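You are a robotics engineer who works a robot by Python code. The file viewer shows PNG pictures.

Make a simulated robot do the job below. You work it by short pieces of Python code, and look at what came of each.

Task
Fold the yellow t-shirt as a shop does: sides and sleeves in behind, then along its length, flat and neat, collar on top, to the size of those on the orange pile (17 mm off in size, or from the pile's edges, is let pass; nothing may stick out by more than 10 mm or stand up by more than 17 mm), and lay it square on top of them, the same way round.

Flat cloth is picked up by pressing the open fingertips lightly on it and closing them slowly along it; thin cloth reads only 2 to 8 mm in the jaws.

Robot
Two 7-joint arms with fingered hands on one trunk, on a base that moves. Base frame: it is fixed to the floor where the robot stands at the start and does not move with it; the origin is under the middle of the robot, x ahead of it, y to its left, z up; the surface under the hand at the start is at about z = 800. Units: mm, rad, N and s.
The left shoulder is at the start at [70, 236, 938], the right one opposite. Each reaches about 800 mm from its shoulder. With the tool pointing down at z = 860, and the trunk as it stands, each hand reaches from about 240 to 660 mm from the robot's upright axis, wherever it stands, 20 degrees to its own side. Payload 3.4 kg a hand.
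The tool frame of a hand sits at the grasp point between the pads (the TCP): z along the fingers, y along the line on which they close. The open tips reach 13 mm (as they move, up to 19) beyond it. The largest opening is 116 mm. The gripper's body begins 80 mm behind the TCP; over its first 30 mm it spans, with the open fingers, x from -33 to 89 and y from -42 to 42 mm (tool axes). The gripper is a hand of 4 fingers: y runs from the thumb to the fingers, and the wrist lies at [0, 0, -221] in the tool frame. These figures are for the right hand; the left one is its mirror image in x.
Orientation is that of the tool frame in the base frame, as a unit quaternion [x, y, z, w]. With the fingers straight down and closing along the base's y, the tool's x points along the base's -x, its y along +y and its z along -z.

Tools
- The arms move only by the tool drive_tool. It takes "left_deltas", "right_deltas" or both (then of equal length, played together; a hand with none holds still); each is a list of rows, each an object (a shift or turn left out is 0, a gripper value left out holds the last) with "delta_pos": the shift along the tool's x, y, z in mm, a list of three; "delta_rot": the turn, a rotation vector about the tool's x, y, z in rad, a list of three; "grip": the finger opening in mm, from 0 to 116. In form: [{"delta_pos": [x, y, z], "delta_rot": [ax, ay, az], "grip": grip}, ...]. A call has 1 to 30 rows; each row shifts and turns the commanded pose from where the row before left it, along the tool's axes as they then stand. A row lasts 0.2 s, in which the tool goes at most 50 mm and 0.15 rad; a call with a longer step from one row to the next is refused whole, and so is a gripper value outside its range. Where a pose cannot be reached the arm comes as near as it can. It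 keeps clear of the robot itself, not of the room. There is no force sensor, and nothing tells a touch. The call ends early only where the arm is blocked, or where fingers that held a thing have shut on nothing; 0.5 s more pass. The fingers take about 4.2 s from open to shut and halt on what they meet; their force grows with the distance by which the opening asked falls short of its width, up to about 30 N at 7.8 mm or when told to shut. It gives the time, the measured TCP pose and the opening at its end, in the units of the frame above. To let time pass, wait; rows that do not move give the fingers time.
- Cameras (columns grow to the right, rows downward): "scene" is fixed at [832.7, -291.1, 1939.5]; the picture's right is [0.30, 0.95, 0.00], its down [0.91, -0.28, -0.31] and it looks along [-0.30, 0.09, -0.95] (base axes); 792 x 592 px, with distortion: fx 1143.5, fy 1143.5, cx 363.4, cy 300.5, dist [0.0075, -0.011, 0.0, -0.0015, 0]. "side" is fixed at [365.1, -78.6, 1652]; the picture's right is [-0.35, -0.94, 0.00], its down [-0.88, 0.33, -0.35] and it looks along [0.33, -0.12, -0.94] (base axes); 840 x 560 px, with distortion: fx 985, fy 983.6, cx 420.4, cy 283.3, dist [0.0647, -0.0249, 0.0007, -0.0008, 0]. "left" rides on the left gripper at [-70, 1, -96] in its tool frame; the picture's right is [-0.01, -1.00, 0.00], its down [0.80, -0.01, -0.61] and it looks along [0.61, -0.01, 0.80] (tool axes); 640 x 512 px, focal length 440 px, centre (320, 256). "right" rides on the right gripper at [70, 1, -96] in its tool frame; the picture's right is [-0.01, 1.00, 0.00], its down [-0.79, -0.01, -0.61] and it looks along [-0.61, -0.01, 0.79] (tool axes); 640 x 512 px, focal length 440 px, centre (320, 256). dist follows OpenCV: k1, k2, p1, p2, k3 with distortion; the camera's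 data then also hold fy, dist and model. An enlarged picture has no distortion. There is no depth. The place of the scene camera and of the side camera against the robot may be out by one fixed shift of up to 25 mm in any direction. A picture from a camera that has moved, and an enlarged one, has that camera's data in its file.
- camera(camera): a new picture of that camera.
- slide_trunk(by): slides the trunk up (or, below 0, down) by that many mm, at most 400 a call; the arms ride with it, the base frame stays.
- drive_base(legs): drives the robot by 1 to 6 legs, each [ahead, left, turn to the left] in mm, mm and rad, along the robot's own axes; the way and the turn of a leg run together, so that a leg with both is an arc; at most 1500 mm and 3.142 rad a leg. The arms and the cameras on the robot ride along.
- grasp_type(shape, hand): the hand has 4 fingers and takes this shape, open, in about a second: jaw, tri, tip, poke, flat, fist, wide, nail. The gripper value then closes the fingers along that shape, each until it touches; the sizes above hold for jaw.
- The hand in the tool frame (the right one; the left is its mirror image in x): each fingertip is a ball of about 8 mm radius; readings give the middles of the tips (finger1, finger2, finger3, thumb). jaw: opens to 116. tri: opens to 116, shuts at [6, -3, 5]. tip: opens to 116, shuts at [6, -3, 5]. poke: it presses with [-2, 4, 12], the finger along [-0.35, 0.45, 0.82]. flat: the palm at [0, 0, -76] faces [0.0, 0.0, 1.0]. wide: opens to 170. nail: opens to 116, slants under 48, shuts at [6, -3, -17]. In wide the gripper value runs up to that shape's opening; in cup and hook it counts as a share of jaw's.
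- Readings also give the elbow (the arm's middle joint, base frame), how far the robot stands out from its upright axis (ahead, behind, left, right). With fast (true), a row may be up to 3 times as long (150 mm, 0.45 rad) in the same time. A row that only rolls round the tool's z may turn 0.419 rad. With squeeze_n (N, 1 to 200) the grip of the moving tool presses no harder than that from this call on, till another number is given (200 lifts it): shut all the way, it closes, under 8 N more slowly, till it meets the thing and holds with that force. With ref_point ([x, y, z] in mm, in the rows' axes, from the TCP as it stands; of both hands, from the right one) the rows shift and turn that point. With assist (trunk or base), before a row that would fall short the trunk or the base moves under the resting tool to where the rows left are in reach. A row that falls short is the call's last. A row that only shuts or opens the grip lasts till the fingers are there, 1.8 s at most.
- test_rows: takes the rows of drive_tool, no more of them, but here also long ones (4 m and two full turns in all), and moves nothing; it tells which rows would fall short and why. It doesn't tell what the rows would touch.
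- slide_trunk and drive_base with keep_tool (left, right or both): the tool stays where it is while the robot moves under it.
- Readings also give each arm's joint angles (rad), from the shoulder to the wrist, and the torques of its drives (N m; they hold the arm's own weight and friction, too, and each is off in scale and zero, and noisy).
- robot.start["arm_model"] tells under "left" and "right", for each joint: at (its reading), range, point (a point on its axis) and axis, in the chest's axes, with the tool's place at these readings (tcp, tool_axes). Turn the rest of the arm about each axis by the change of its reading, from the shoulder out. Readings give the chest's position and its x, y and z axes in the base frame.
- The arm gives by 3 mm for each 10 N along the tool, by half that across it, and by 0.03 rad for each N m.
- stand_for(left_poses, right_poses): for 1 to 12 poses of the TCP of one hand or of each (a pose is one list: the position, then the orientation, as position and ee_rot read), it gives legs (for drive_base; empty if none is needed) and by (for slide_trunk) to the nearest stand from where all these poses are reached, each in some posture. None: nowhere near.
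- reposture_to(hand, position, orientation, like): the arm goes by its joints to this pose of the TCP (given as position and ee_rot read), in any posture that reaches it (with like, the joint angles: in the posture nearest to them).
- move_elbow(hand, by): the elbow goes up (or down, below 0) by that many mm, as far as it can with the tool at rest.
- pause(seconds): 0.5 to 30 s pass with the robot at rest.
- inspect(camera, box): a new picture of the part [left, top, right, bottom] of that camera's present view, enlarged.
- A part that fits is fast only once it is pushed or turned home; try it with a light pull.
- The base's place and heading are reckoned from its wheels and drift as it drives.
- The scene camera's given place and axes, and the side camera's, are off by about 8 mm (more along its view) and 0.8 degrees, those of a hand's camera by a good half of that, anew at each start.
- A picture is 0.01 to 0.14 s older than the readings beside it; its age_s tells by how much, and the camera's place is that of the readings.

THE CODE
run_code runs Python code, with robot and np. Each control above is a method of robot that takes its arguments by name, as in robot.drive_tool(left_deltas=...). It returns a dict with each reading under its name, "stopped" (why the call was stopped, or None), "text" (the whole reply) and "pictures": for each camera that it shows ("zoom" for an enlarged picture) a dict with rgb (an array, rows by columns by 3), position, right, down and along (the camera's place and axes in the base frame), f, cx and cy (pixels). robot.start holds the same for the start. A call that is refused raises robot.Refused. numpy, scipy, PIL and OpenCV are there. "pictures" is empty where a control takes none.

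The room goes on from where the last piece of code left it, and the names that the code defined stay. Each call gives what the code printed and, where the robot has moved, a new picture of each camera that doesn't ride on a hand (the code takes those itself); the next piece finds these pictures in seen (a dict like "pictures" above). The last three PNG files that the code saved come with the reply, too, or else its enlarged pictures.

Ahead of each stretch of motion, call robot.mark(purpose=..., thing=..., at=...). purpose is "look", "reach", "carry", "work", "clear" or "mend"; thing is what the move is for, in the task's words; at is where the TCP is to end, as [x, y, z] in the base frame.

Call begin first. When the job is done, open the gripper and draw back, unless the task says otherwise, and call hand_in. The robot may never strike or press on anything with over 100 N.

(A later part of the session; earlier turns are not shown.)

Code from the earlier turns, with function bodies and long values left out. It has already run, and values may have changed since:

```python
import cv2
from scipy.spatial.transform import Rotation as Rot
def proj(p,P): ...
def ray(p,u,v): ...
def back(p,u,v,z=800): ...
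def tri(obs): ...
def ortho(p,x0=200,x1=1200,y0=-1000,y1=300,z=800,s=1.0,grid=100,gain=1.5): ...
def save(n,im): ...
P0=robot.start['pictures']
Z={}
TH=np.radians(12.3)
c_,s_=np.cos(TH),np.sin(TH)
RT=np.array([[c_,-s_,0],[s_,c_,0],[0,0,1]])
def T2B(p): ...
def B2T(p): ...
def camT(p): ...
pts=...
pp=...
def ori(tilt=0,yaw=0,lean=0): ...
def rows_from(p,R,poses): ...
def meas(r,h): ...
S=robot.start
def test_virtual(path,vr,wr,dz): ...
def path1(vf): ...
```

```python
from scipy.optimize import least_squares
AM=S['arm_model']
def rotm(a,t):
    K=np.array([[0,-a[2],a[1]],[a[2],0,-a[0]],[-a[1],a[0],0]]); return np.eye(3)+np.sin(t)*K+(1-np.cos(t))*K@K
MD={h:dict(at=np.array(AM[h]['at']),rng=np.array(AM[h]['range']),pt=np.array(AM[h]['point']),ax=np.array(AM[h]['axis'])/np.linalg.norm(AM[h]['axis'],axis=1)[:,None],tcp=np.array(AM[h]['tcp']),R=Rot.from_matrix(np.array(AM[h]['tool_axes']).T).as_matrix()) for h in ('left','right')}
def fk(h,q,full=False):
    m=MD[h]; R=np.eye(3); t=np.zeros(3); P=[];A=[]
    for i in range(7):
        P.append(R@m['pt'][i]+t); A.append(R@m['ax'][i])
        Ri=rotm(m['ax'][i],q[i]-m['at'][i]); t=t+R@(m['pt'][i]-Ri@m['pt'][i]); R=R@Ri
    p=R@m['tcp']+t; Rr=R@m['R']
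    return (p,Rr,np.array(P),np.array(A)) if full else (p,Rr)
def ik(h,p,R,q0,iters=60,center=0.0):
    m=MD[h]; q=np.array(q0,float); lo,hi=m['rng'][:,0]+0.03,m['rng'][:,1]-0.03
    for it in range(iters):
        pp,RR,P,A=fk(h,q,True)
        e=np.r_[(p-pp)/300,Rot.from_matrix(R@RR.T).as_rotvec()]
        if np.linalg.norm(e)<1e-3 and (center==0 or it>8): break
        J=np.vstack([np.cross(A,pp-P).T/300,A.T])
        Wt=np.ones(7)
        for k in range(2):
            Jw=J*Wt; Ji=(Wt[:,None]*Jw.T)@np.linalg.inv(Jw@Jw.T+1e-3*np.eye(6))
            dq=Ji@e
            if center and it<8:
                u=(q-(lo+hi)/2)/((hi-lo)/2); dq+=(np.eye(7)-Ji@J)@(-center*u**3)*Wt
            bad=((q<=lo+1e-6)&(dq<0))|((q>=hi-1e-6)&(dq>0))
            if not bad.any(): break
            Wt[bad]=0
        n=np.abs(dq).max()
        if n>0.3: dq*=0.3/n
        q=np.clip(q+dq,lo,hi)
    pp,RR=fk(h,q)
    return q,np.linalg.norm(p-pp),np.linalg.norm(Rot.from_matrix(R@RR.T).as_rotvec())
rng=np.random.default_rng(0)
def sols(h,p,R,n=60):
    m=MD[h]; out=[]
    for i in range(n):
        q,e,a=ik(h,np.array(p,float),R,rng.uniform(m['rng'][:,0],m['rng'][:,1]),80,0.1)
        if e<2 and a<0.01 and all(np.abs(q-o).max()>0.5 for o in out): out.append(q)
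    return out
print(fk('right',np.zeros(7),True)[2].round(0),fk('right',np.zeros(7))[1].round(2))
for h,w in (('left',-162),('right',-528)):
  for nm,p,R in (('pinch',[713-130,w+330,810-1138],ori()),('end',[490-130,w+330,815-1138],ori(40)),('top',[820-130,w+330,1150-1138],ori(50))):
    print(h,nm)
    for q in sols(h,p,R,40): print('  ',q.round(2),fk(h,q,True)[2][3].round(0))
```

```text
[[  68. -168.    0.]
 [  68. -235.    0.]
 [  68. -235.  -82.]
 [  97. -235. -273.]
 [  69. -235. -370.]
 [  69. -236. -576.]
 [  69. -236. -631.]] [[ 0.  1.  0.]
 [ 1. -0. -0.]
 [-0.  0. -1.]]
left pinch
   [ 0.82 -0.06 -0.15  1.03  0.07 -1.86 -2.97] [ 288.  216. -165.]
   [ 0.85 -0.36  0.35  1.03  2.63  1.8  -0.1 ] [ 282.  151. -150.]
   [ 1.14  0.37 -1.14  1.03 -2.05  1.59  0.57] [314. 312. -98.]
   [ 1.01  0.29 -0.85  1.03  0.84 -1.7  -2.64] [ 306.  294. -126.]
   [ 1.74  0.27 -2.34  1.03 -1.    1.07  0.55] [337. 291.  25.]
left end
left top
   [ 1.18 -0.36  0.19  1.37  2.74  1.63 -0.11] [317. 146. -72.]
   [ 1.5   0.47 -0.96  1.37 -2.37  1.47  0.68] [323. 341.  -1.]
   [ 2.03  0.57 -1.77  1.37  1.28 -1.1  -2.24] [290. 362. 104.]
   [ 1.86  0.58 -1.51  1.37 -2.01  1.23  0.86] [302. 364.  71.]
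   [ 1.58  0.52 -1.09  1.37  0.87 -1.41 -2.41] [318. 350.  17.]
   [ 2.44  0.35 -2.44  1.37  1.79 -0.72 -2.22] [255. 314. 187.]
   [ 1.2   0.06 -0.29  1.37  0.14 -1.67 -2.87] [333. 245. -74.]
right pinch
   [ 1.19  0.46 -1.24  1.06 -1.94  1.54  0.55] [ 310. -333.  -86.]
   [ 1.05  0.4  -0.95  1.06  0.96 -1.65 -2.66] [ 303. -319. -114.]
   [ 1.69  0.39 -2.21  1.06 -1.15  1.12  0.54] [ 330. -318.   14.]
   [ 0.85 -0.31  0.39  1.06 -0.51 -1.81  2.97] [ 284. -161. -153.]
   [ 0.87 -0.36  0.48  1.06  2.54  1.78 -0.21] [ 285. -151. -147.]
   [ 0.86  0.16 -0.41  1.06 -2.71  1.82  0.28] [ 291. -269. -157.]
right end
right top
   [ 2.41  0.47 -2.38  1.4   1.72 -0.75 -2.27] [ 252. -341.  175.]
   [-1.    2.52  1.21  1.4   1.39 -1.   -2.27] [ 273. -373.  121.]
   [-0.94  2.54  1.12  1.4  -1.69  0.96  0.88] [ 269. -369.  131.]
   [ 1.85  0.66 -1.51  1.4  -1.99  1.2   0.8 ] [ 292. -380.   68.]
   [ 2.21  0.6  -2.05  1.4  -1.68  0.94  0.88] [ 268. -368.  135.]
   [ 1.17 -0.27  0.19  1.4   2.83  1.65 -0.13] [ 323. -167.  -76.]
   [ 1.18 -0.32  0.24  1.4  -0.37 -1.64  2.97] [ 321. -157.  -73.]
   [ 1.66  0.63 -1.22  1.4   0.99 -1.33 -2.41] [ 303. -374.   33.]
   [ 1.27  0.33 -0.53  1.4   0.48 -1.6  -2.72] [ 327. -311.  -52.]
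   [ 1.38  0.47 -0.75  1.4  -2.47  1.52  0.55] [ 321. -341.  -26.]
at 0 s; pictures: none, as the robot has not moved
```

```python
def interp(keys,step=40,astep=0.12):
    out=[keys[0]]
    for a,b in zip(keys[:-1],keys[1:]):
        pa,pb=np.array(a[0],float),np.array(b[0],float); rv=Rot.from_matrix(a[1].T@b[1]).as_rotvec()
        n=int(max(1,np.ceil(np.linalg.norm(pb-pa)/step),np.ceil(np.linalg.norm(rv)/astep)))
        for i in range(1,n+1): out.append((pa+(pb-pa)*i/n,a[1]@Rot.from_rotvec(rv*i/n).as_matrix()))
    return out
def chk(h,keys,vr,wr,zs,hd=0,q0=None,verbose=False):
    q=np.array([1.69,0.39,-2.21,1.06,-1.15,1.12,0.54]) if q0 is None else np.array(q0)
    Rb=Rot.from_euler('z',hd,degrees=True).as_matrix(); worst=0; res=[]
    for k,(a,b) in enumerate(zip([keys[0]]+keys[:-1],keys)):
        ew=0
        for p,R in interp([a,b]):
            q,e,an=ik(h,Rb.T@(np.array(p)-[vr,wr,zs]),Rb.T@R,q,40,0.05); ew=max(ew,e+an*300)
        res.append(round(ew))
        if verbose: print('   ',np.round(b[0]),q.round(2),(Rb@fk(h,q,True)[2][3]+[vr,wr,zs]).round(0),round(ew))
    return res
def plan12(vf,te=40):
    P={}
    for h,w,w2,r0,r1 in (('left',-162,-235,325,25),('right',-528,-535,240,110)):
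        P[h]=[([713,w,900],ori()),([713,w,810],ori()),([713,w,1000],ori(15)),([vf+350,w,1140],ori(40)),([vf+20,w,815],ori(te)),([vf-10,w,850],ori(te-10)),([vf+r0,w2,880],ori(0)),([vf+r0,w2,810],ori(0)),([vf+175,w2,950],ori(15)),([vf+r1,w2,820],ori(30))]
    return P
for vr,zs,vf in [(130,1200,450),(130,1240,450),(160,1240,450),(160,1270,450),(160,1240,480),(180,1270,480)]:
    P=plan12(vf); print(vr,zs,vf,[chk(h,P[h],vr,-330,zs) for h in P])
P=plan12(450)
for h in P: chk(h,P[h],160,-330,1240,verbose=True)
```

```text
130 1200 450 [[0, 0, 0, 0, 39, 39, 31, 43, 43, 0], [0, 0, 0, 0, 61, 61, 39, 0, 0, 0]]
130 1240 450 [[0, 0, 0, 0, 53, 53, 33, 57, 200, 337], [0, 0, 0, 0, 75, 75, 29, 0, 0, 0]]
160 1240 450 [[0, 0, 0, 0, 61, 61, 24, 26, 231, 358], [0, 0, 0, 0, 85, 85, 47, 0, 0, 0]]
160 1270 450 [[0, 0, 0, 0, 71, 71, 33, 40, 40, 0], [0, 0, 0, 0, 93, 93, 54, 0, 0, 11]]
160 1240 480 [[0, 0, 0, 0, 53, 53, 33, 57, 200, 337], [0, 0, 0, 0, 75, 75, 29, 0, 0, 0]]
180 1270 480 [[0, 0, 0, 0, 68, 68, 30, 50, 51, 0], [0, 0, 0, 0, 90, 90, 49, 0, 0, 6]]
    [ 713 -162  900] [ 1.63  0.44 -2.08  1.24 -1.34  1.14  0.73] [ 486.    2. 1242.] 0
    [ 713 -162  810] [ 1.33  0.38 -1.9   1.02 -1.55  1.1   0.67] [ 482.  -17. 1168.] 0
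    [ 713 -162 1000] [ 1.61  0.71 -1.7   1.65 -1.77  1.31  0.98] [ 454.   64. 1245.] 0
    [ 800 -162 1140] [ 1.75  0.7  -1.59  1.62 -2.    1.24  0.99] [ 452.   61. 1279.] 0
    [ 470 -162  815] [ 1.47  0.36 -2.54  2.31 -2.83  1.5   2.44] [ 486.  -12. 1192.] 61
    [ 440 -162  850] [ 1.55  0.57 -2.54  2.48 -2.83  1.39  2.31] [ 466.   41. 1212.] 61
    [ 775 -235  880] [ 1.33 -0.14 -1.68  0.2  -1.55  1.32  0.35] [ 487. -160. 1174.] 24
    [ 775 -235  810] [ 1.2  -0.2  -1.66  0.06 -1.58  1.21  0.29] [ 471. -176. 1142.] 26
    [ 625 -235  950] [ 1.4  -0.36 -1.62  0.06 -1.7   1.5   0.46] [ 470. -216. 1197.] 231
    [ 475 -235  820] [ 0.76 -0.37 -1.52  0.06 -2.44  0.85  0.92] [ 398. -219. 1065.] 358
    [ 713 -528  900] [ 1.64  0.52 -2.09  1.26 -1.35  1.13  0.67] [ 478. -679. 1244.] 0
    [ 713 -528  810] [ 1.33  0.45 -1.89  1.04 -1.55  1.09  0.62] [ 476. -661. 1170.] 0
    [ 713 -528 1000] [ 1.59  0.8  -1.68  1.67 -1.77  1.31  0.91] [ 439. -741. 1242.] 0
    [ 800 -528 1140] [ 1.72  0.78 -1.55  1.64 -2.    1.23  0.92] [ 440. -738. 1272.] 0
    [ 470 -528  815] [ 1.5   0.48 -2.54  2.33 -2.83  1.45  2.36] [ 476. -677. 1200.] 85
    [ 440 -528  850] [ 1.57  0.74 -2.54  2.48 -2.83  1.32  2.16] [ 441. -738. 1217.] 85
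    [ 690 -535  880] [ 1.44  0.65 -1.82  1.37 -1.61  1.23  0.74] [ 461. -707. 1204.] 47
    [ 690 -535  810] [ 1.27  0.57 -1.78  1.21 -1.69  1.14  0.69] [ 461. -688. 1162.] 0
    [ 625 -535  950] [ 1.43  1.01 -1.66  2.05 -1.97  1.3   1.11] [ 396. -782. 1214.] 0
    [ 560 -535  820] [ 1.42  0.94 -2.28  2.18 -2.83  1.02  1.81] [ 401. -774. 1195.] 0
at 0 s; pictures: none, as the robot has not moved
```

```python
for vr,dz,vf,te in [(130,270,450,40),(160,300,450,40),(160,300,430,35),(180,300,450,35),(170,280,450,30),(160,330,430,40)]:
    P=plan12(vf,te); P.pop('right')
    print(vr,dz,vf,te,test_virtual(P,vr,-330,dz).split('\n')[0])
for h,w in (('left',-162),('right',-528)):
    print(h)
    for q in sols(h,[450-160,w+330,815-1238],ori(35),60): print('  ',q.round(2),fk(h,q,True)[2][3].round(0))
```

```text
130 270 450 40 left hand would fall short: row 5, 6, 7, 8 (row 5: joint 3, 5 at its end (1 is at the shoulder); short by 71.0 mm and 0.017 rad; another posture of the arm reaches the last pose; with assist the robot looks for a place from which the rows are in reach)
160 300 450 40 left hand would fall short: row 5, 6, 8 (row 5: joint 3, 5 at its end (1 is at the shoulder); short by 117.0 mm and 0.0 rad; another posture of the arm reaches the last pose; with assist the robot looks for a place from which the rows are in reach)
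160 300 430 35 left hand would fall short: row 5, 6 (row 5: joint 3, 4, 5 at its end (1 is at the shoulder); short by 94.0 mm and 0.0 rad; another posture of the arm reaches the last pose; with assist the robot looks for a place from which the rows are in reach)
180 300 450 35 left hand would fall short: row 5, 6 (row 5: joint 3, 4, 5 at its end (1 is at the shoulder); short by 94.0 mm and 0.0 rad; another posture of the arm reaches the last pose; with assist the robot looks for a place from which the rows are in reach)
170 280 450 30 left hand would fall short: row 5, 6 (row 5: joint 3, 4, 5 at its end (1 is at the shoulder); short by 36.0 mm and 0.017 rad; another posture of the arm reaches the last pose; with assist the robot looks for a place from which the rows are in reach)
160 330 430 40 left hand would fall short: row 5, 6, 8 (row 5: joint 3, 5 at its end (1 is at the shoulder); short by 152.0 mm and 0.0 rad; another posture of the arm reaches the last pose; with assist the robot looks for a place from which the rows are in reach)
left
   [-0.32  0.89 -0.88  2.38 -0.34 -1.24 -1.89] [  27.  436. -186.]
   [ 2.56  2.46  2.53  2.38 -0.38 -1.15 -2.15] [ -35.  396. -200.]
   [ 1.32  0.68 -2.53  2.38 -0.01 -1.44 -0.88] [278. 397. -77.]
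   [-0.09  0.98 -1.11  2.38  2.83  1.29  1.39] [  66.  449. -175.]
   [-0.85  0.21 -0.34  2.38 -0.39 -0.97 -2.67] [-116.  284. -199.]
   [-0.99 -0.34 -0.18  2.38 -0.25 -0.8   2.97] [-131.  141. -164.]
   [ 0.75  1.   -1.95  2.38 -0.18 -1.39 -1.33] [ 177.  452. -133.]
   [2.94 2.2  2.15 2.38 2.82 1.27 1.32] [  47.  443. -181.]
   [-0.76  0.41 -0.43  2.38  2.74  1.04  0.69] [ -89.  335. -203.]
right
   [ 1.15  1.   -2.37  2.4  -0.17 -1.32 -1.13] [ 209. -455.  -85.]
   [2.61 2.22 2.5  2.4  2.83 1.12 1.18] [  -2. -443. -165.]
   [-0.52  0.93 -0.65  2.4   2.83  1.12  1.19] [  -0. -444. -165.]
   [ 0.    1.14 -1.19  2.4  -0.27 -1.21 -1.63] [  80. -472. -138.]
   [-0.93  0.04 -0.16  2.41 -0.2  -0.88 -2.97] [-134. -241. -186.]
   [-0.97 -0.35 -0.06  2.41 -0.07 -0.83  2.84] [-127. -140. -168.]
   [-0.56  0.9  -0.61  2.41 -0.31 -1.11 -1.99] [  -8. -439. -168.]
at 0 s; pictures: scene, side
```

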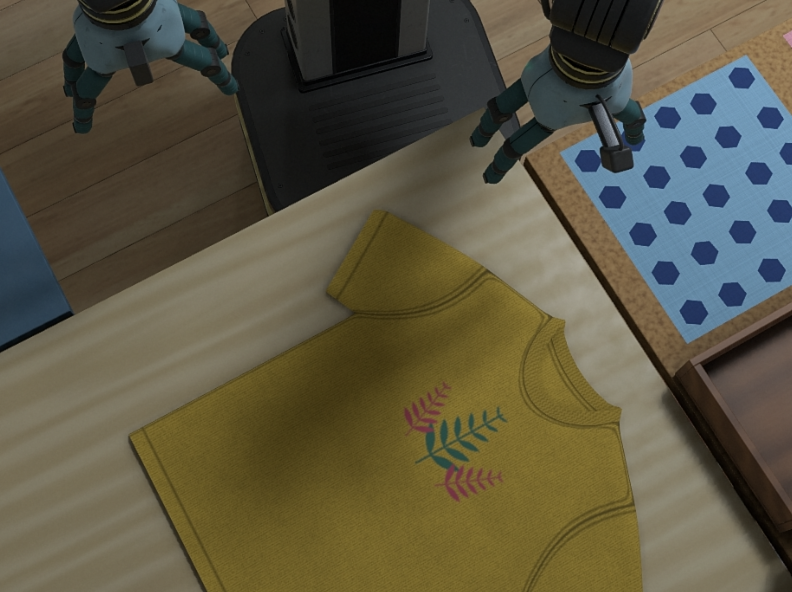

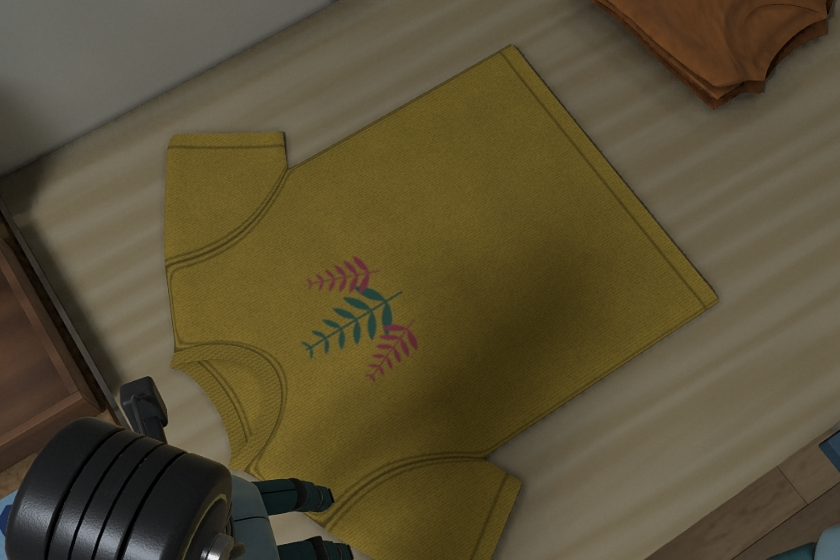

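```python
def plan1(vf,te):
    return {h:[([713,w,900],ori()),([713,w,810],ori()),([713,w,1000],ori(10)),([vf+360,w,1140],ori(40)),([vf+200,w,990],ori(35)),([vf+20,w,815],ori(te)),([vf-5,w,860],ori(te-10))] for h,w in (('left',-162),('right',-528))}
for vr,dz,vf,te in [(120,200,490,35),(120,230,490,35),(110,170,490,35),(100,150,490,40),(100,200,480,35),(90,150,480,40),(120,230,480,30)]:
    P=plan1(vf,te); r=chk('right',P['right'],vr,-330,938+dz); P.pop('right')
    print(vr,dz,vf,te,r,test_virtual(P,vr,-330,dz).split('\n')[0][:200])
```

```text
120 200 490 35 [0, 0, 0, 0, 0, 0, 26] left hand would fall short: row 7 (row 7: joint 4 at its end (1 is at the shoulder); short by 34.0 mm and 0.105 rad; the last pose is in reach with the trunk moved by 50.0 mm; with assist the robot lo
120 230 490 35 [0, 0, 0, 0, 0, 0, 11] every row is in reach
110 170 490 35 [0, 0, 0, 0, 0, 7, 24] left hand would fall short: row 7 (row 7: joint 4 at its end (1 is at the shoulder); short by 45.0 mm and 0.14 rad; the last pose is in reach with the trunk moved by 50.0 mm; with assist the robot loo
100 150 490 40 [0, 0, 0, 5, 197, 429, 429] left hand would fall short: row 6, 7 (row 6: joint 4 at its end (1 is at the shoulder); short by 16.0 mm and 0.0 rad; the last pose is in reach with the trunk moved by 100.0 mm; with assist the robot 
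100 200 480 35 [0, 0, 0, 0, 0, 0, 15] left hand would fall short: row 7 (row 7: joint 4 at its end (1 is at the shoulder); short by 14.0 mm and 0.035 rad; the last pose is in reach with the trunk moved by 50.0 mm; with assist the robot lo
90 150 480 40 [0, 0, 0, 5, 197, 429, 429] left hand would fall short: row 6, 7 (row 6: joint 4 at its end (1 is at the shoulder); short by 16.0 mm and 0.0 rad; the last pose is in reach with the trunk moved by 100.0 mm; with assist the robot 
120 230 480 30 [0, 0, 0, 0, 0, 0, 7] every row is in reach
at 0 s; pictures: scene, side
```

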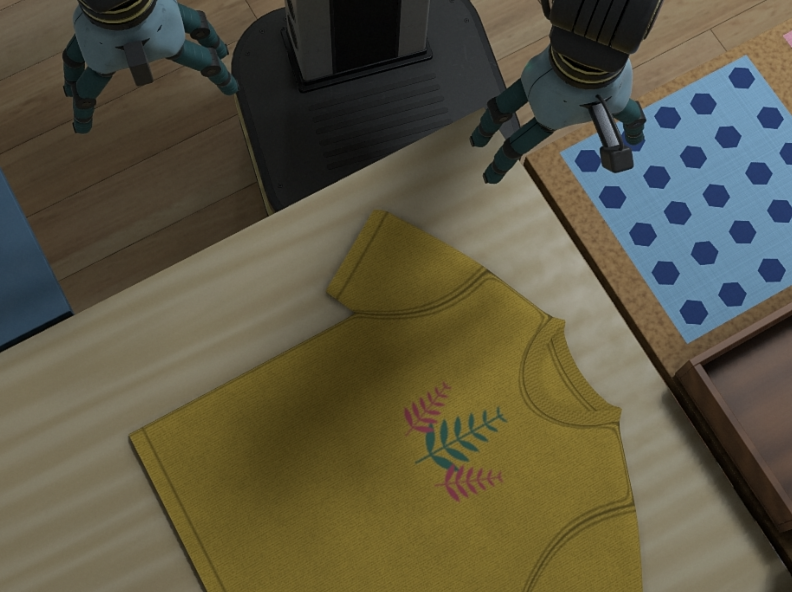

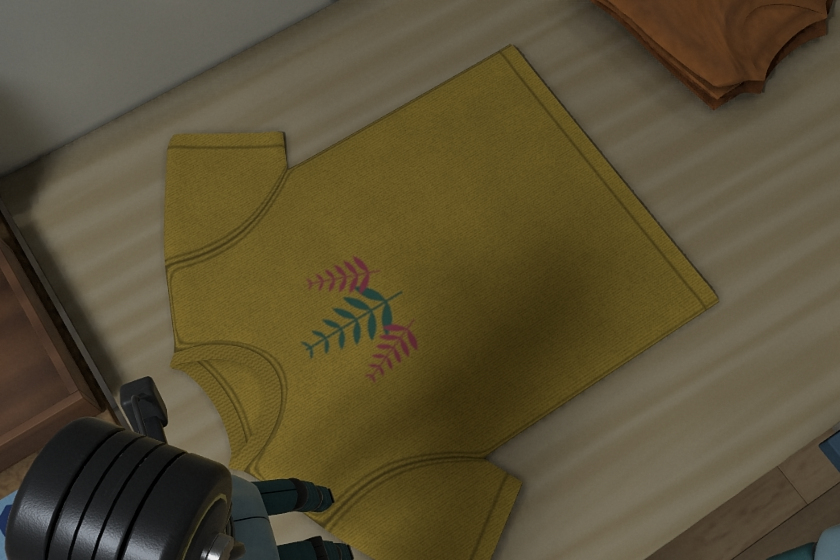

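```python
def leg_to(r,vr,wr,hd_deg):
    x,y,a=r['robot x, y, heading']; t=T2B([vr,wr,0])[:2]; th=TH+np.radians(hd_deg)-a
    d=np.array([[np.cos(a),np.sin(a)],[-np.sin(a),np.cos(a)]])@(t-[x,y])
    V=np.eye(2) if abs(th)<1e-4 else np.array([[np.sin(th),-(1-np.cos(th))],[1-np.cos(th),np.sin(th)]])/th
    l=np.linalg.solve(V,d); return [float(l[0]),float(l[1]),float(th)]
robot.mark(purpose='reach',thing='yellow t-shirt, far fold line at the shoulder and the hem',at=T2B([713,-528,880]).tolist())
r=robot.slide_trunk(by=230,keep_tool='both'); print(r['text'])
if r['stopped'] is None:
    r=robot.drive_base(legs=[leg_to(r,120,-345,0)]); print(r['text'])
    print(B2T(r['robot x, y, heading'][:2]+[0]) if isinstance(r['robot x, y, heading'],list) else B2T(np.r_[r['robot x, y, heading'][:2],0]))
P1={c:robot.camera(camera=c)['pictures'][c] for c in ('left','right')}
for c in P1: save(c,P1[c]['rgb'])
```

```text
time: 3.9
left_position: [470.6, 17.2, 1024.8]
left_ee_rot: [0.0, 1.0, 0.002, -0.003]
left_finger_gap: 115.8
left_shape: jaw
left_fingertips: [[-18.3, 66.5, 5.4], [18.7, 66.1, 5.4], [19.9, -66.2, 4.5], [-19.5, -65.8, 4.9]]
left_joint angles: [2.382, 0.04, -2.363, 1.501, -0.586, 1.143, -0.698]
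left_joint torques: [13.12, 1.51, 3.07, -5.28, -0.03, 0.13, 0.03]
left_elbow: [273.0, 227.0, 1352.0]
right_position: [333.5, -316.7, 1048.6]
right_ee_rot: [-0.001, 1.0, 0.001, -0.002]
right_finger_gap: 115.8
right_shape: jaw
right_fingertips: [[18.8, 66.5, 5.2], [-18.7, 65.8, 5.4], [-19.1, -65.9, 5.3], [19.4, -65.8, 4.7]]
right_joint angles: [0.188, 2.213, -0.019, 2.288, -0.955, 1.311, 2.135]
right_joint torques: [4.49, 6.28, 4.75, -3.31, 0.03, 0.02, 0.01]
right_elbow: [68.0, -455.0, 1333.0]
trunk travel left (down, up): [-675.0, 265.0]
robot x, y, heading: [-4.9, 1.3, -0.001]
stands out: [570.0, 260.0, 300.0, 530.0]
chest position: [2.6, -1.4, 1167.2]
chest axes: [[1.0, 0.0, -0.0022], [0.0, 1.0, 0.0012], [0.0022, -0.0012, 1.0]]
time: 6.7
left_position: [649.0, -199.4, 1025.0]
left_ee_rot: [-0.108, 0.994, 0.002, -0.003]
left_finger_gap: 115.8
left_shape: jaw
left_fingertips: [[-18.3, 66.5, 5.4], [18.7, 66.1, 5.4], [19.9, -66.2, 4.5], [-19.5, -65.8, 4.9]]
left_joint angles: [2.384, 0.042, -2.363, 1.503, -0.586, 1.143, -0.696]
left_joint torques: [12.69, 1.84, 2.74, -5.05, -0.21, -0.03, 0.0]
left_elbow: [411.0, -36.0, 1352.0]
right_position: [587.0, -555.0, 1048.4]
right_ee_rot: [-0.108, 0.994, 0.002, -0.002]
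right_finger_gap: 115.8
right_shape: jaw
right_fingertips: [[18.8, 66.5, 5.2], [-18.7, 65.8, 5.4], [-19.1, -65.9, 5.3], [19.4, -65.8, 4.7]]
right_joint angles: [0.19, 2.213, -0.019, 2.288, -0.955, 1.312, 2.135]
right_joint torques: [4.13, 6.65, 4.72, -2.83, 0.03, -0.07, 0.07]
right_elbow: [356.0, -747.0, 1333.0]
trunk travel left (down, up): [-674.0, 266.0]
robot x, y, heading: [194.4, -315.4, 0.217]
stands out: [570.0, 260.0, 300.0, 540.0]
chest position: [196.4, -317.9, 1167.1]
chest axes: [[0.9767, 0.2144, -0.0025], [-0.2144, 0.9767, 0.0021], [0.0029, -0.0015, 1.0]]
[ 122.74787584 -349.57328127    0.        ]
at 7 s; pictures: scene, side, left.png, right.png
```

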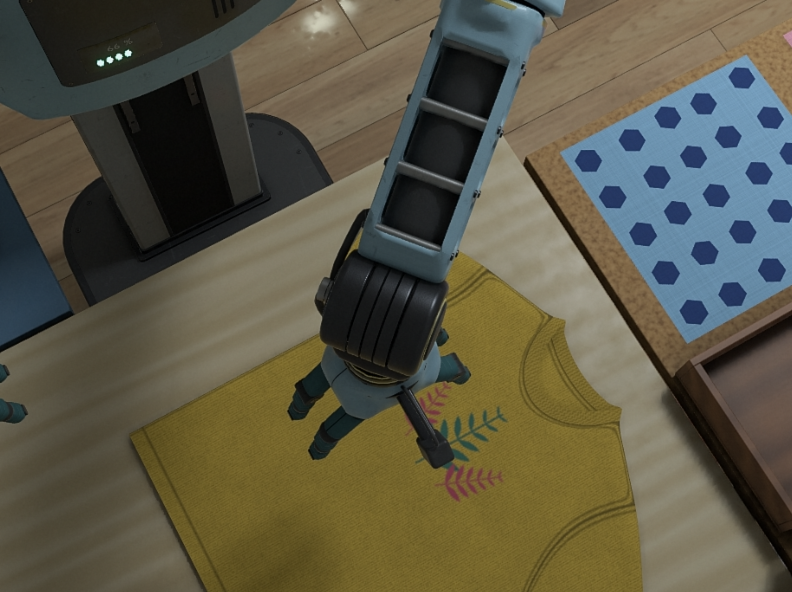

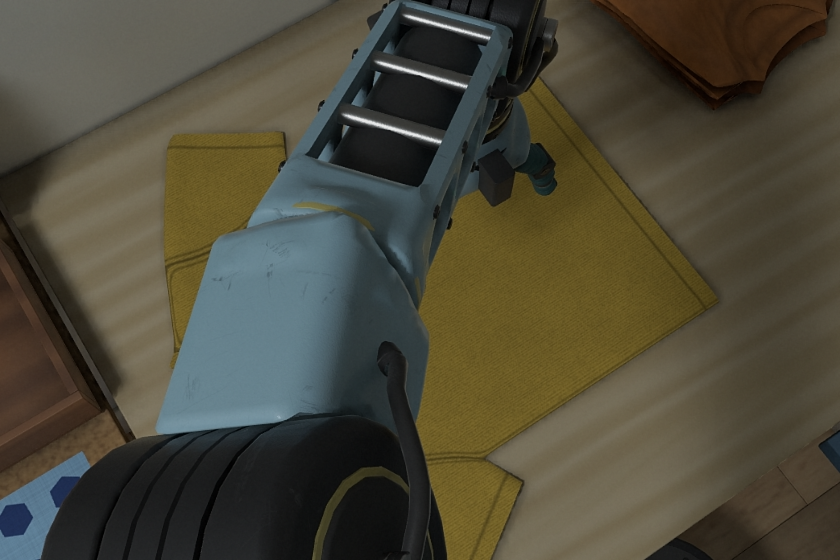

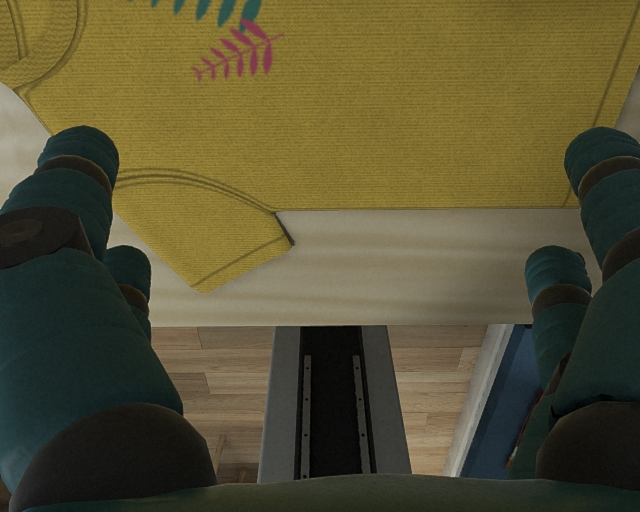

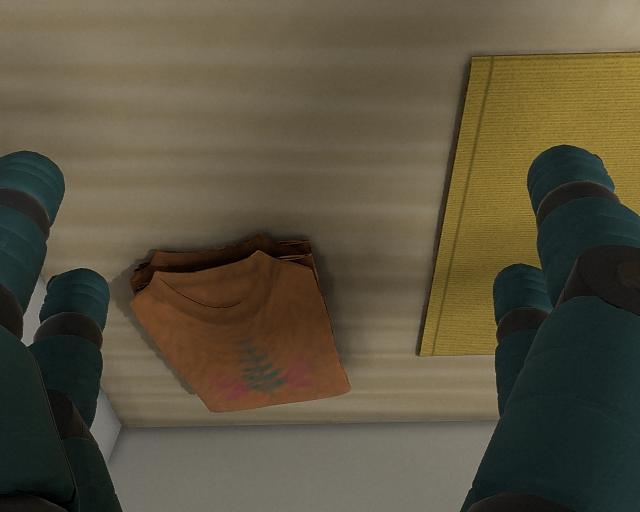

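```python
Z['pile2']=robot.inspect(camera='right',box=[110,220,370,428])['pictures']['zoom']
save('pile2',np.clip(Z['pile2']['rgb']*1.7,0,255).astype(np.uint8))
for uv in [(122,428),(97,388),(45,280),(495,421)]: print(uv,B2T(back(P1['right'],*uv,z=797)).round(0))
for uv in [(489,325),(446,478)]: print('skirt',uv,B2T(back(P1['left'],*uv,z=0)).round(0))
save('o_r1',ortho(camT(P1['right']),x0=400,x1=1000,y0=-1000,y1=-400,z=797,s=1.5))
save('o_l1',ortho(camT(P1['left']),x0=200,x1=700,y0=-700,y1=0,z=797,s=1.5))
```

```text
(122, 428) [ 948. -946.  797.]
(97, 388) [ 857. -953.  797.]
(45, 280) [ 677. -950.  797.]
(495, 421) [ 937. -426.  797.]
skirt (489, 325) [-512. -959.    0.]
skirt (446, 478) [-1669. -1017.     0.]
at 7 s; pictures: pile2.png, o_r1.png, o_l1.png
```

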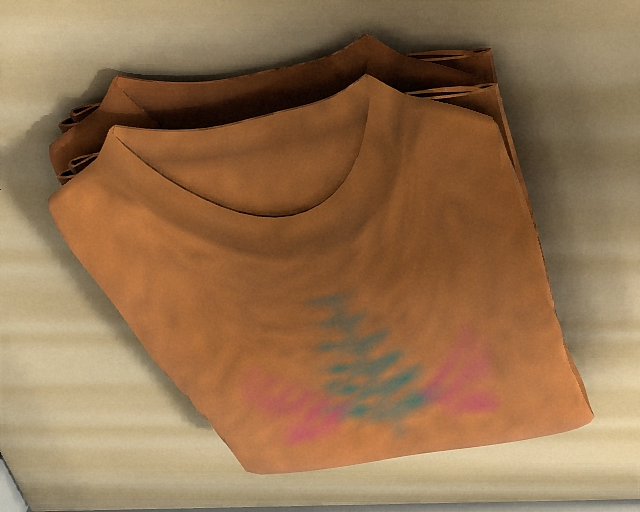

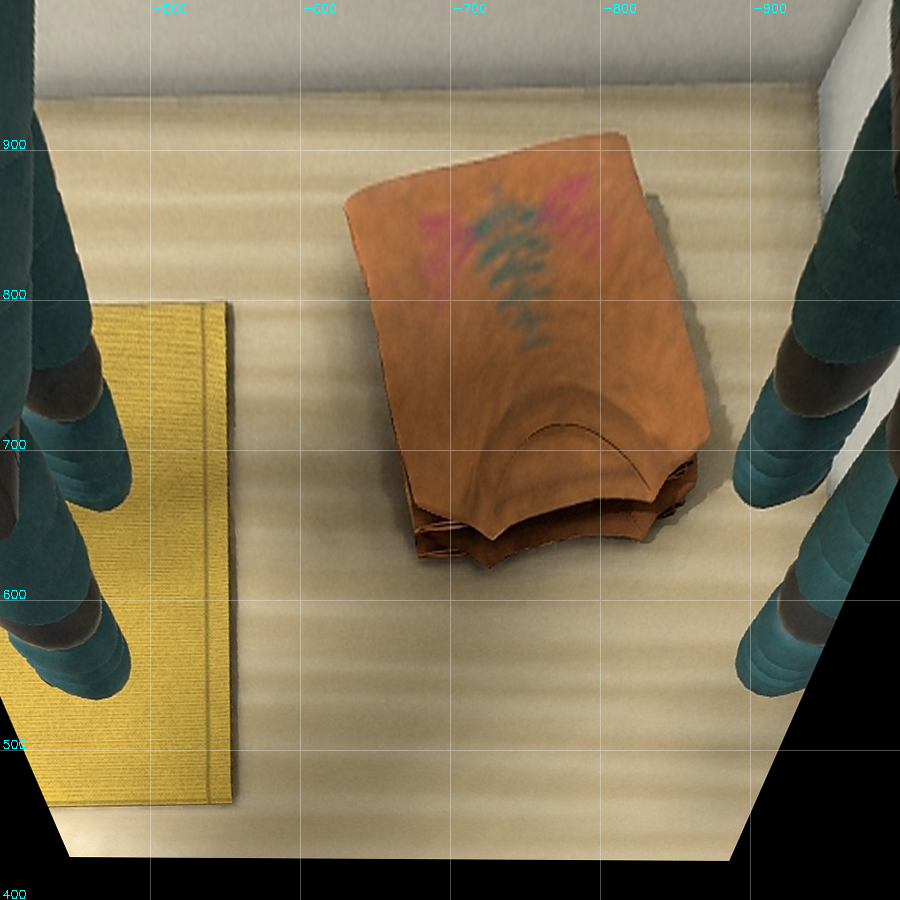

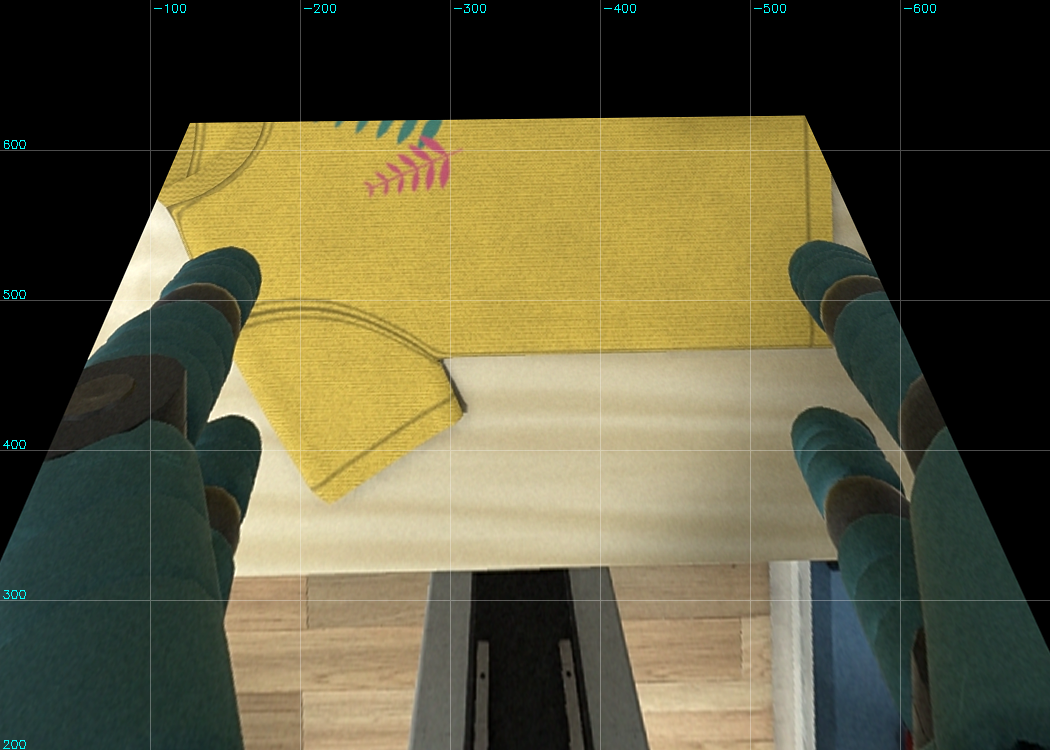

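```python
IM={'side':P0['side'],'scene':P0['scene'],'r0':P0['right'],'l0':P0['left'],'r1':P1['right'],'l1':P1['left'],'zs':Z['pile_s'],'zr0':Z['pile_r'],'zr1':Z['pile2']}
OB=[('hemN','side',719,300),('hemN','r0',196,290),('hemN','scene',129,437),('hemN','r1',471,56),
('hemF','side',514,45),('hemF','r0',281,451),('hemF','r1',419,356),
('slvNt','l0',515,140),('slvNt','r0',543,136),('slvNt','scene',380,208),('slvNt','l1',201,294),
('slvNb','side',522,480),('slvNb','r0',436,214),('slvNb','scene',327,292),('slvNb','l1',293,244),
('pitN','side',487,457),('pitN','r0',450,241),('pitN','scene',353,314),('pitN','l1',276,211),
('pitF','side',288,169),('pitF','r0',459,431),
('colF','side',170,365),('colF','scene',621,409),
('stem','side',402,291),('stem','scene',415,463),('stem','r0',439,357),
('pstem','side',420,321),('pstem','scene',405,436),('pstem','l1',284,34),
('tcorner','l0',319,229),('tcorner','scene',490,109)]
def sheet(obs,R=10,k=7,cols=8):
    tiles=[]
    for n,c,u,v in obs:
        im=IM[c]['rgb']; M=np.array([[k,0,(R-u)*k],[0,k,(R-v)*k]],float)
        t=cv2.warpAffine(im,M,(2*R*k,2*R*k),flags=cv2.INTER_CUBIC); t=np.clip(t*(200/max(1,t.max())),0,255).astype(np.uint8)
        cv2.drawMarker(t,(R*k,R*k),(0,255,255),cv2.MARKER_CROSS,10,1); cv2.putText(t,n+' '+c,(2,11),0,0.4,(255,255,255),1); tiles.append(t)
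    while len(tiles)%cols: tiles.append(np.zeros_like(tiles[0]))
    return np.vstack([np.hstack(tiles[i:i+cols]) for i in range(0,len(tiles),cols)])
save('sheet',sheet(OB))
```

```text
at 7 s; pictures: sheet.png
```

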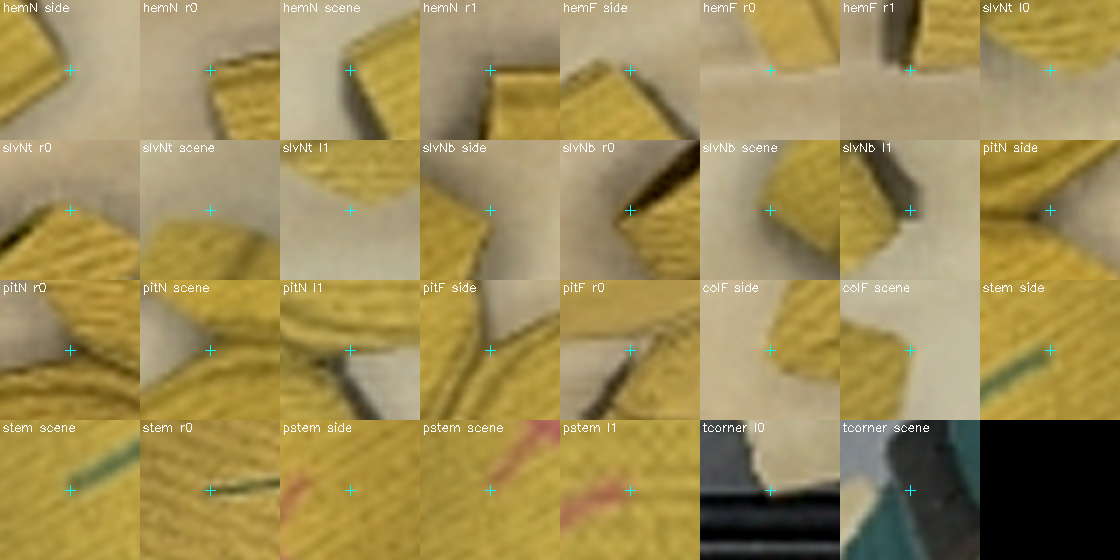

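```python
OB=[('hemN','side',718.4,299.5),('hemN','r0',195.7,290.3),('hemN','scene',128.7,436),('hemN','r1',471.5,56),
('hemF','side',511.5,43.5),('hemF','r0',282.7,451),('hemF','r1',420,356),
('slvNt','l0',517,140.7),('slvNt','r0',541.6,135),('slvNt','l1',204,293.3),
('slvNb','side',522,481.7),('slvNb','r0',434,215.7),('slvNb','scene',325.6,290.3),('slvNb','l1',291.6,245.7),
('pitN','side',485,457.4),('pitN','r0',452,241.3),('pitN','scene',352.3,313.3),('pitN','l1',274.3,211.7),
('pitF','side',287.6,168.3),('pitF','r0',461.6,429),
('colF','side',170.3,367),('colF','scene',621,407.6),
('stem','side',402,291),('stem','scene',415,462.5),('stem','r0',439,357),
('pstem','side',414.3,319.6),('pstem','scene',405,434.6),('pstem','l1',283.3,33.3),
('P_topL','zs',445,285),('P_topL','zr0',293,223),('P_topL','zr1',494,118),
('P_topcolL','zs',597,264),('P_topcolL','zr0',167,204),('P_topcolL','zr1',366,74),
('P_topcolR','zs',795,62),('P_topcolR','zr1',115,125),
('P_botL','zs',437,360),('P_botL','zr0',303,139),('P_botL','zr1',491,48),
('P_midL','zs',446,324),('P_midL','zr0',293,188),('P_midL','zr1',498,84),
('P_botcolL','zs',585,307),('P_botcolL','zr0',177,152),('P_botcolL','zr1',367,33),
('P_botcolR','zs',792,120),('P_botcolR','zr1',118,75),
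('P_farL','zr0',550,428),('P_farL','zr1',593,418),('P_farR','zr0',250,503),('P_farR','zr1',247,471)]
KIND={'side':('side',0),'zs':('side',0),'scene':('scene',0),'r0':('right',0),'zr0':('right',0),'l0':('left',0),'r1':('right',1),'zr1':('right',1),'l1':('left',1)}
def corr(p,d,odo=None):
    q=dict(p); A=np.array([p['right'],p['down'],p['along']],float).T
    A=Rot.from_matrix(A).as_matrix()
    pos=np.array(p['position'])+A@d[:3]; A=A@Rot.from_rotvec(d[3:6]).as_matrix()
    if odo is not None:
        Rz=Rot.from_euler('z',odo[2]).as_matrix(); c0=np.array([194.,-315,0]); pos=Rz@(pos-c0)+c0+[odo[0],odo[1],0]; A=Rz@A
    q['position']=pos;q['right'],q['down'],q['along']=A.T; return q
CN=['side','scene','left','right']
def unpack(x): return {c:x[6*i:6*i+6] for i,c in enumerate(CN)},x[24:27],x[27]
def camof(k,D,odo):
    c,ep=KIND[k]; return corr(IM[k],D[c],odo if (ep==0 and c in('left','right')) else None)
def runBA(OB,zprior=(803,6)):
    names=sorted({o[0] for o in OB}); X0=np.array([tri([(IM[c],u,v) for n,c,u,v in OB if n==nm])[0] for nm in names])
    def res(x):
        D,odo,zs=unpack(x); X=x[28:].reshape(-1,3); cams={k:camof(k,D,odo) for k in KIND}; e=[]
        for n,c,u,v in OB:
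            sg=2.0 if c[0]=='z' else 0.9
            if n in('slvNt','P_farL','P_farR'): sg*=2
            e+=list((proj(cams[c],X[names.index(n)])-[u,v])/sg)
        for i,n in enumerate(names):
            if not n.startswith('P_'): e.append((X[i,2]-zs)/1.5)
        for c in CN:
            sp,sr=(18,0.012) if c in('side','scene') else (2.8,0.005)
            e+=list(D[c][:3]/sp)+list(D[c][3:]/sr)
        e+=[odo[0]/8,odo[1]/8,odo[2]/0.015,(zs-zprior[0])/zprior[1]]
        return np.array(e)
    s=least_squares(res,np.r_[np.zeros(27),800,X0.ravel()],x_scale='jac',loss='soft_l1')
    cov=np.linalg.pinv(s.jac.T@s.jac)
    return s,names,np.sqrt(np.diag(cov))
s,names,sd=runBA(OB); D,odo,zs=unpack(s.x)
np.set_printoptions(suppress=True,precision=3,linewidth=160)
print(D,odo,zs,sd[27],'rms',np.sqrt(np.mean(s.fun**2)))
PT={n:B2T(X) for n,X in zip(names,s.x[28:].reshape(-1,3))}
for n,e in zip(names,sd[28:].reshape(-1,3)): print(n,PT[n].round(1),e.round(1))
def cal(p,c): return camT(corr(p,D[c]))
PT['P_topR']=back(cal(Z['pile2'],'right'),48,205,z=PT['P_topL'][2]); print(PT['P_topR'])
save('o_side',ortho(cal(P0['side'],'side'),x0=340,x1=940,y0=-640,y1=-40,z=zs,s=1.6,grid=50))
save('o_scene',ortho(cal(P0['scene'],'scene'),x0=300,x1=900,y0=-640,y1=-40,z=zs,s=1.6,grid=50))
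```

```text
{'side': array([ -4.791, -16.137,  -1.464,  -0.   ,  -0.001,  -0.011]), 'scene': array([ 12.341,  11.73 , -14.352,  -0.01 ,  -0.   ,  -0.023]), 'left': array([ 0.264,  2.317, -1.165, -0.001, -0.001,  0.003]), 'right': array([ 0.283, -1.118,  2.016, -0.009,  0.001,  0.002])} [ 1.871 -2.87   0.014] 801.4210582331946 3.7807737653304976 rms 0.49371932150683256
P_botL [ 627.4 -676.5  802.8] [3.2 2.8 4.2]
P_botcolL [ 615.7 -722.3  809.6] [3.2 3.  4.3]
P_botcolR [ 633.7 -819.   810. ] [4.  3.8 5.3]
P_farL [ 818.7 -632.3  834.5] [6.7 3.2 5.3]
P_farR [ 856.1 -799.7  836.9] [9.  4.1 6.3]
P_midL [ 628.6 -673.7  824.4] [3.2 2.8 4. ]
P_topL [ 636.1 -675.   834.8] [3.2 2.8 4. ]
P_topcolL [ 619.  -720.6  830.7] [3.3 3.  4.1]
P_topcolR [ 642.  -816.6  831.1] [4.  3.8 5.1]
colF [ 679.4 -100.1  800.7] [3.7 4.5 4.1]
hemF [ 798.6 -550.5  802.1] [4.  2.9 4.1]
hemN [ 467.  -556.1  801.9] [2.7 2.5 3.8]
pitF [ 797.4 -287.9  800.2] [4.  3.7 4.3]
pitN [ 460.1 -294.4  800.6] [3.1 2.9 3.8]
pstem [ 599.8 -308.8  801.6] [2.9 2.9 4. ]
slvNb [ 425.5 -308.9  802.5] [3.1 2.8 3.8]
slvNt [ 366.2 -219.3  801.3] [3.8 3.5 3.9]
stem [ 629.2 -313.9  801.6] [3.1 3.  3.9]
[ 678.19  -849.54   834.811]
at 7 s; pictures: o_side.png, o_scene.png
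```

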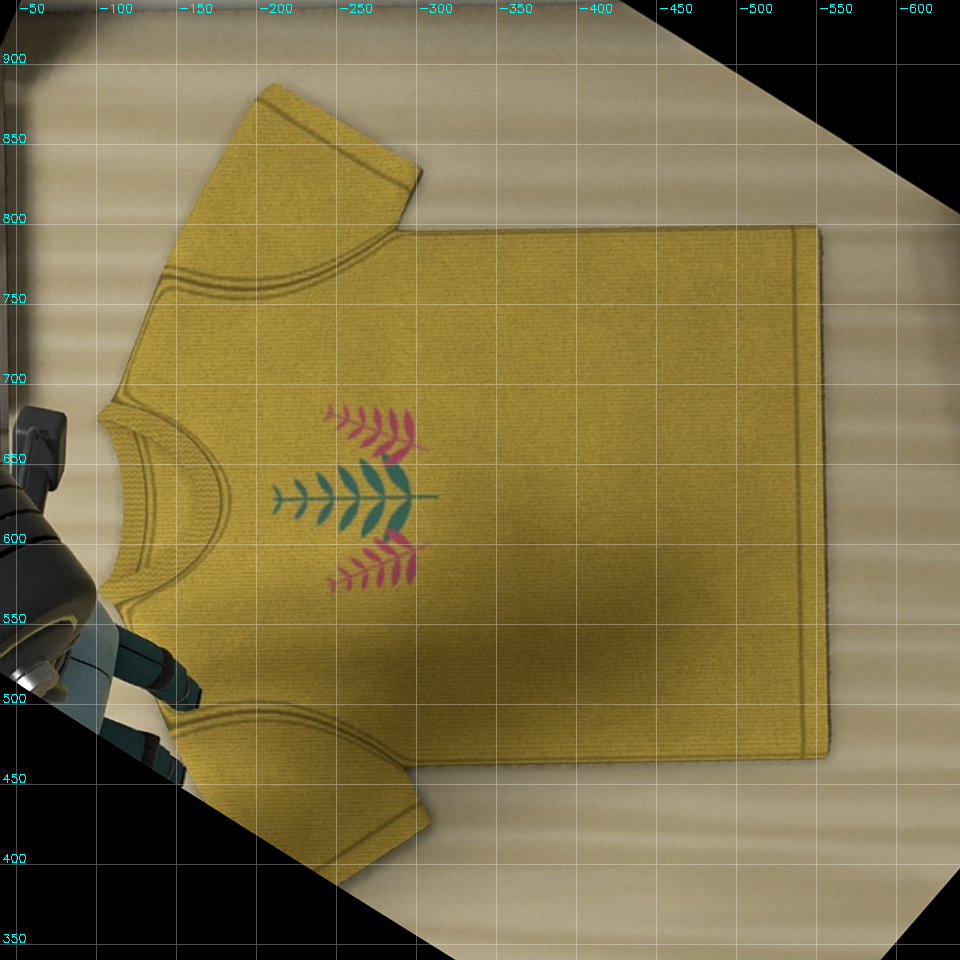

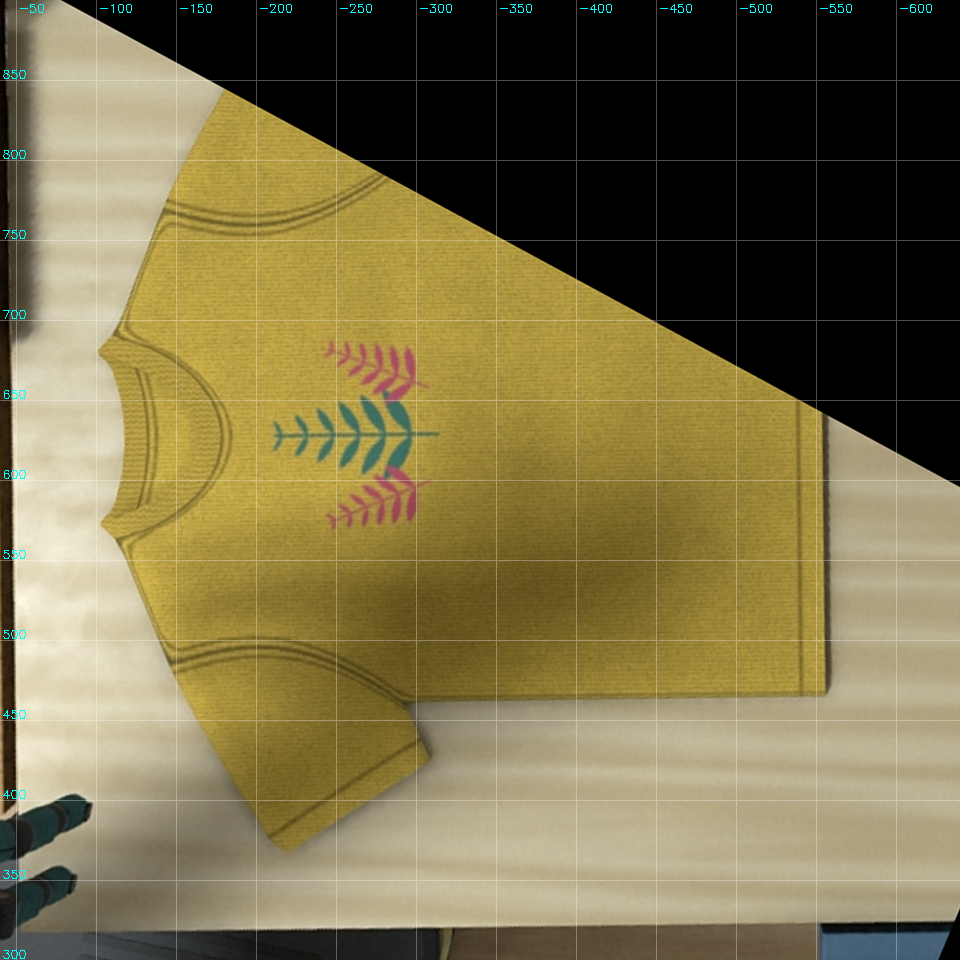

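```python
a=ortho(cal(Z['pile2'],'right'),x0=580,x1=900,y0=-900,y1=-600,z=834,s=2,grid=50,gain=1.8)
b=ortho(cal(Z['pile_r'],'right'),x0=580,x1=900,y0=-900,y1=-600,z=834,s=2,grid=50,gain=1.3)
save('pile_o',np.hstack([a,b]))
RS=r
def robT(r):
    x,y,a=r['robot x, y, heading']; p=B2T([x,y,0]); return p[0],p[1],r['chest position'][2],np.degrees(a-TH)
print(robT(r))
vr,wr,zs_,hd=robT(r)
qr=np.array(r['right_joint angles'])
for tgt in ([690,-525,930],[640,-525,950]):
  for q in sols('right',np.array(tgt)-[vr,wr,zs_],ori(),60):
    if q[5]>0 and q[1]<1.5 and q[0]>1.3:
        el=[fk('right',qr+(q-qr)*t,True) for t in np.linspace(0,1,11)]
        print(tgt,q.round(2),'elbow w min',round(min(e[2][3][1] for e in el)+wr),'tcp w min',round(min(e[0][1] for e in el)+wr),'tcp zmin',round(min(e[0][2] for e in el)+zs_),'vmax',round(max(e[0][0] for e in el)+vr))
P=plan1(490,35)
def test_keys(r,P):
    return robot.test_rows(**{h+'_deltas':rows_from(*meas(r,h),[(T2B(k[0]),RT@k[1]) for k in P[h]]) for h in P})['text']
print(test_keys(r,P))
```

```text
(np.float64(122.74787583908764), np.float64(-349.57328126873756), 1167.1, np.float64(0.13318415433886255))
[690, -525, 930] [ 1.45  0.53 -1.43  1.24 -1.69  1.61  0.7 ] elbow w min -857 tcp w min -717 tcp zmin 919 vmax 690
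[690, -525, 930] [ 1.95  0.39 -2.29  1.24 -1.01  1.2   0.61] elbow w min -859 tcp w min -680 tcp zmin 902 vmax 690
[640, -525, 950] [ 1.77  0.67 -1.83  1.55 -1.41  1.44  0.85] elbow w min -858 tcp w min -691 tcp zmin 943 vmax 640
left hand would fall short: row 7 (row 7: joint 4 at its end (1 is at the shoulder); short by 10.0 mm and 0.035 rad; the last pose is in reach with the trunk moved by 50.0 mm; with assist the robot looks for a place from which the rows are in reach)
right hand would fall short: row 1, 2, 3, 4, 5, 6 (row 1: joint 1, 2 at its end (1 is at the shoulder); short by 66.0 mm and 0.297 rad; the last pose is in reach with the trunk moved by 50.0 mm; with assist the robot looks for a place from which the rows are in reach)
left fingertips at the last pose, as now bent (base frame): [[447.0, -48.0, 827.0], [455.0, -85.0, 828.0], [571.0, -59.0, 884.0], [563.0, -22.0, 883.0]]
right fingertips at the last pose, as now bent (base frame): [[532.0, -442.0, 828.0], [524.0, -405.0, 828.0], [641.0, -380.0, 884.0], [649.0, -417.0, 884.0]]
at 7 s; pictures: scene, side, pile_o.png
```

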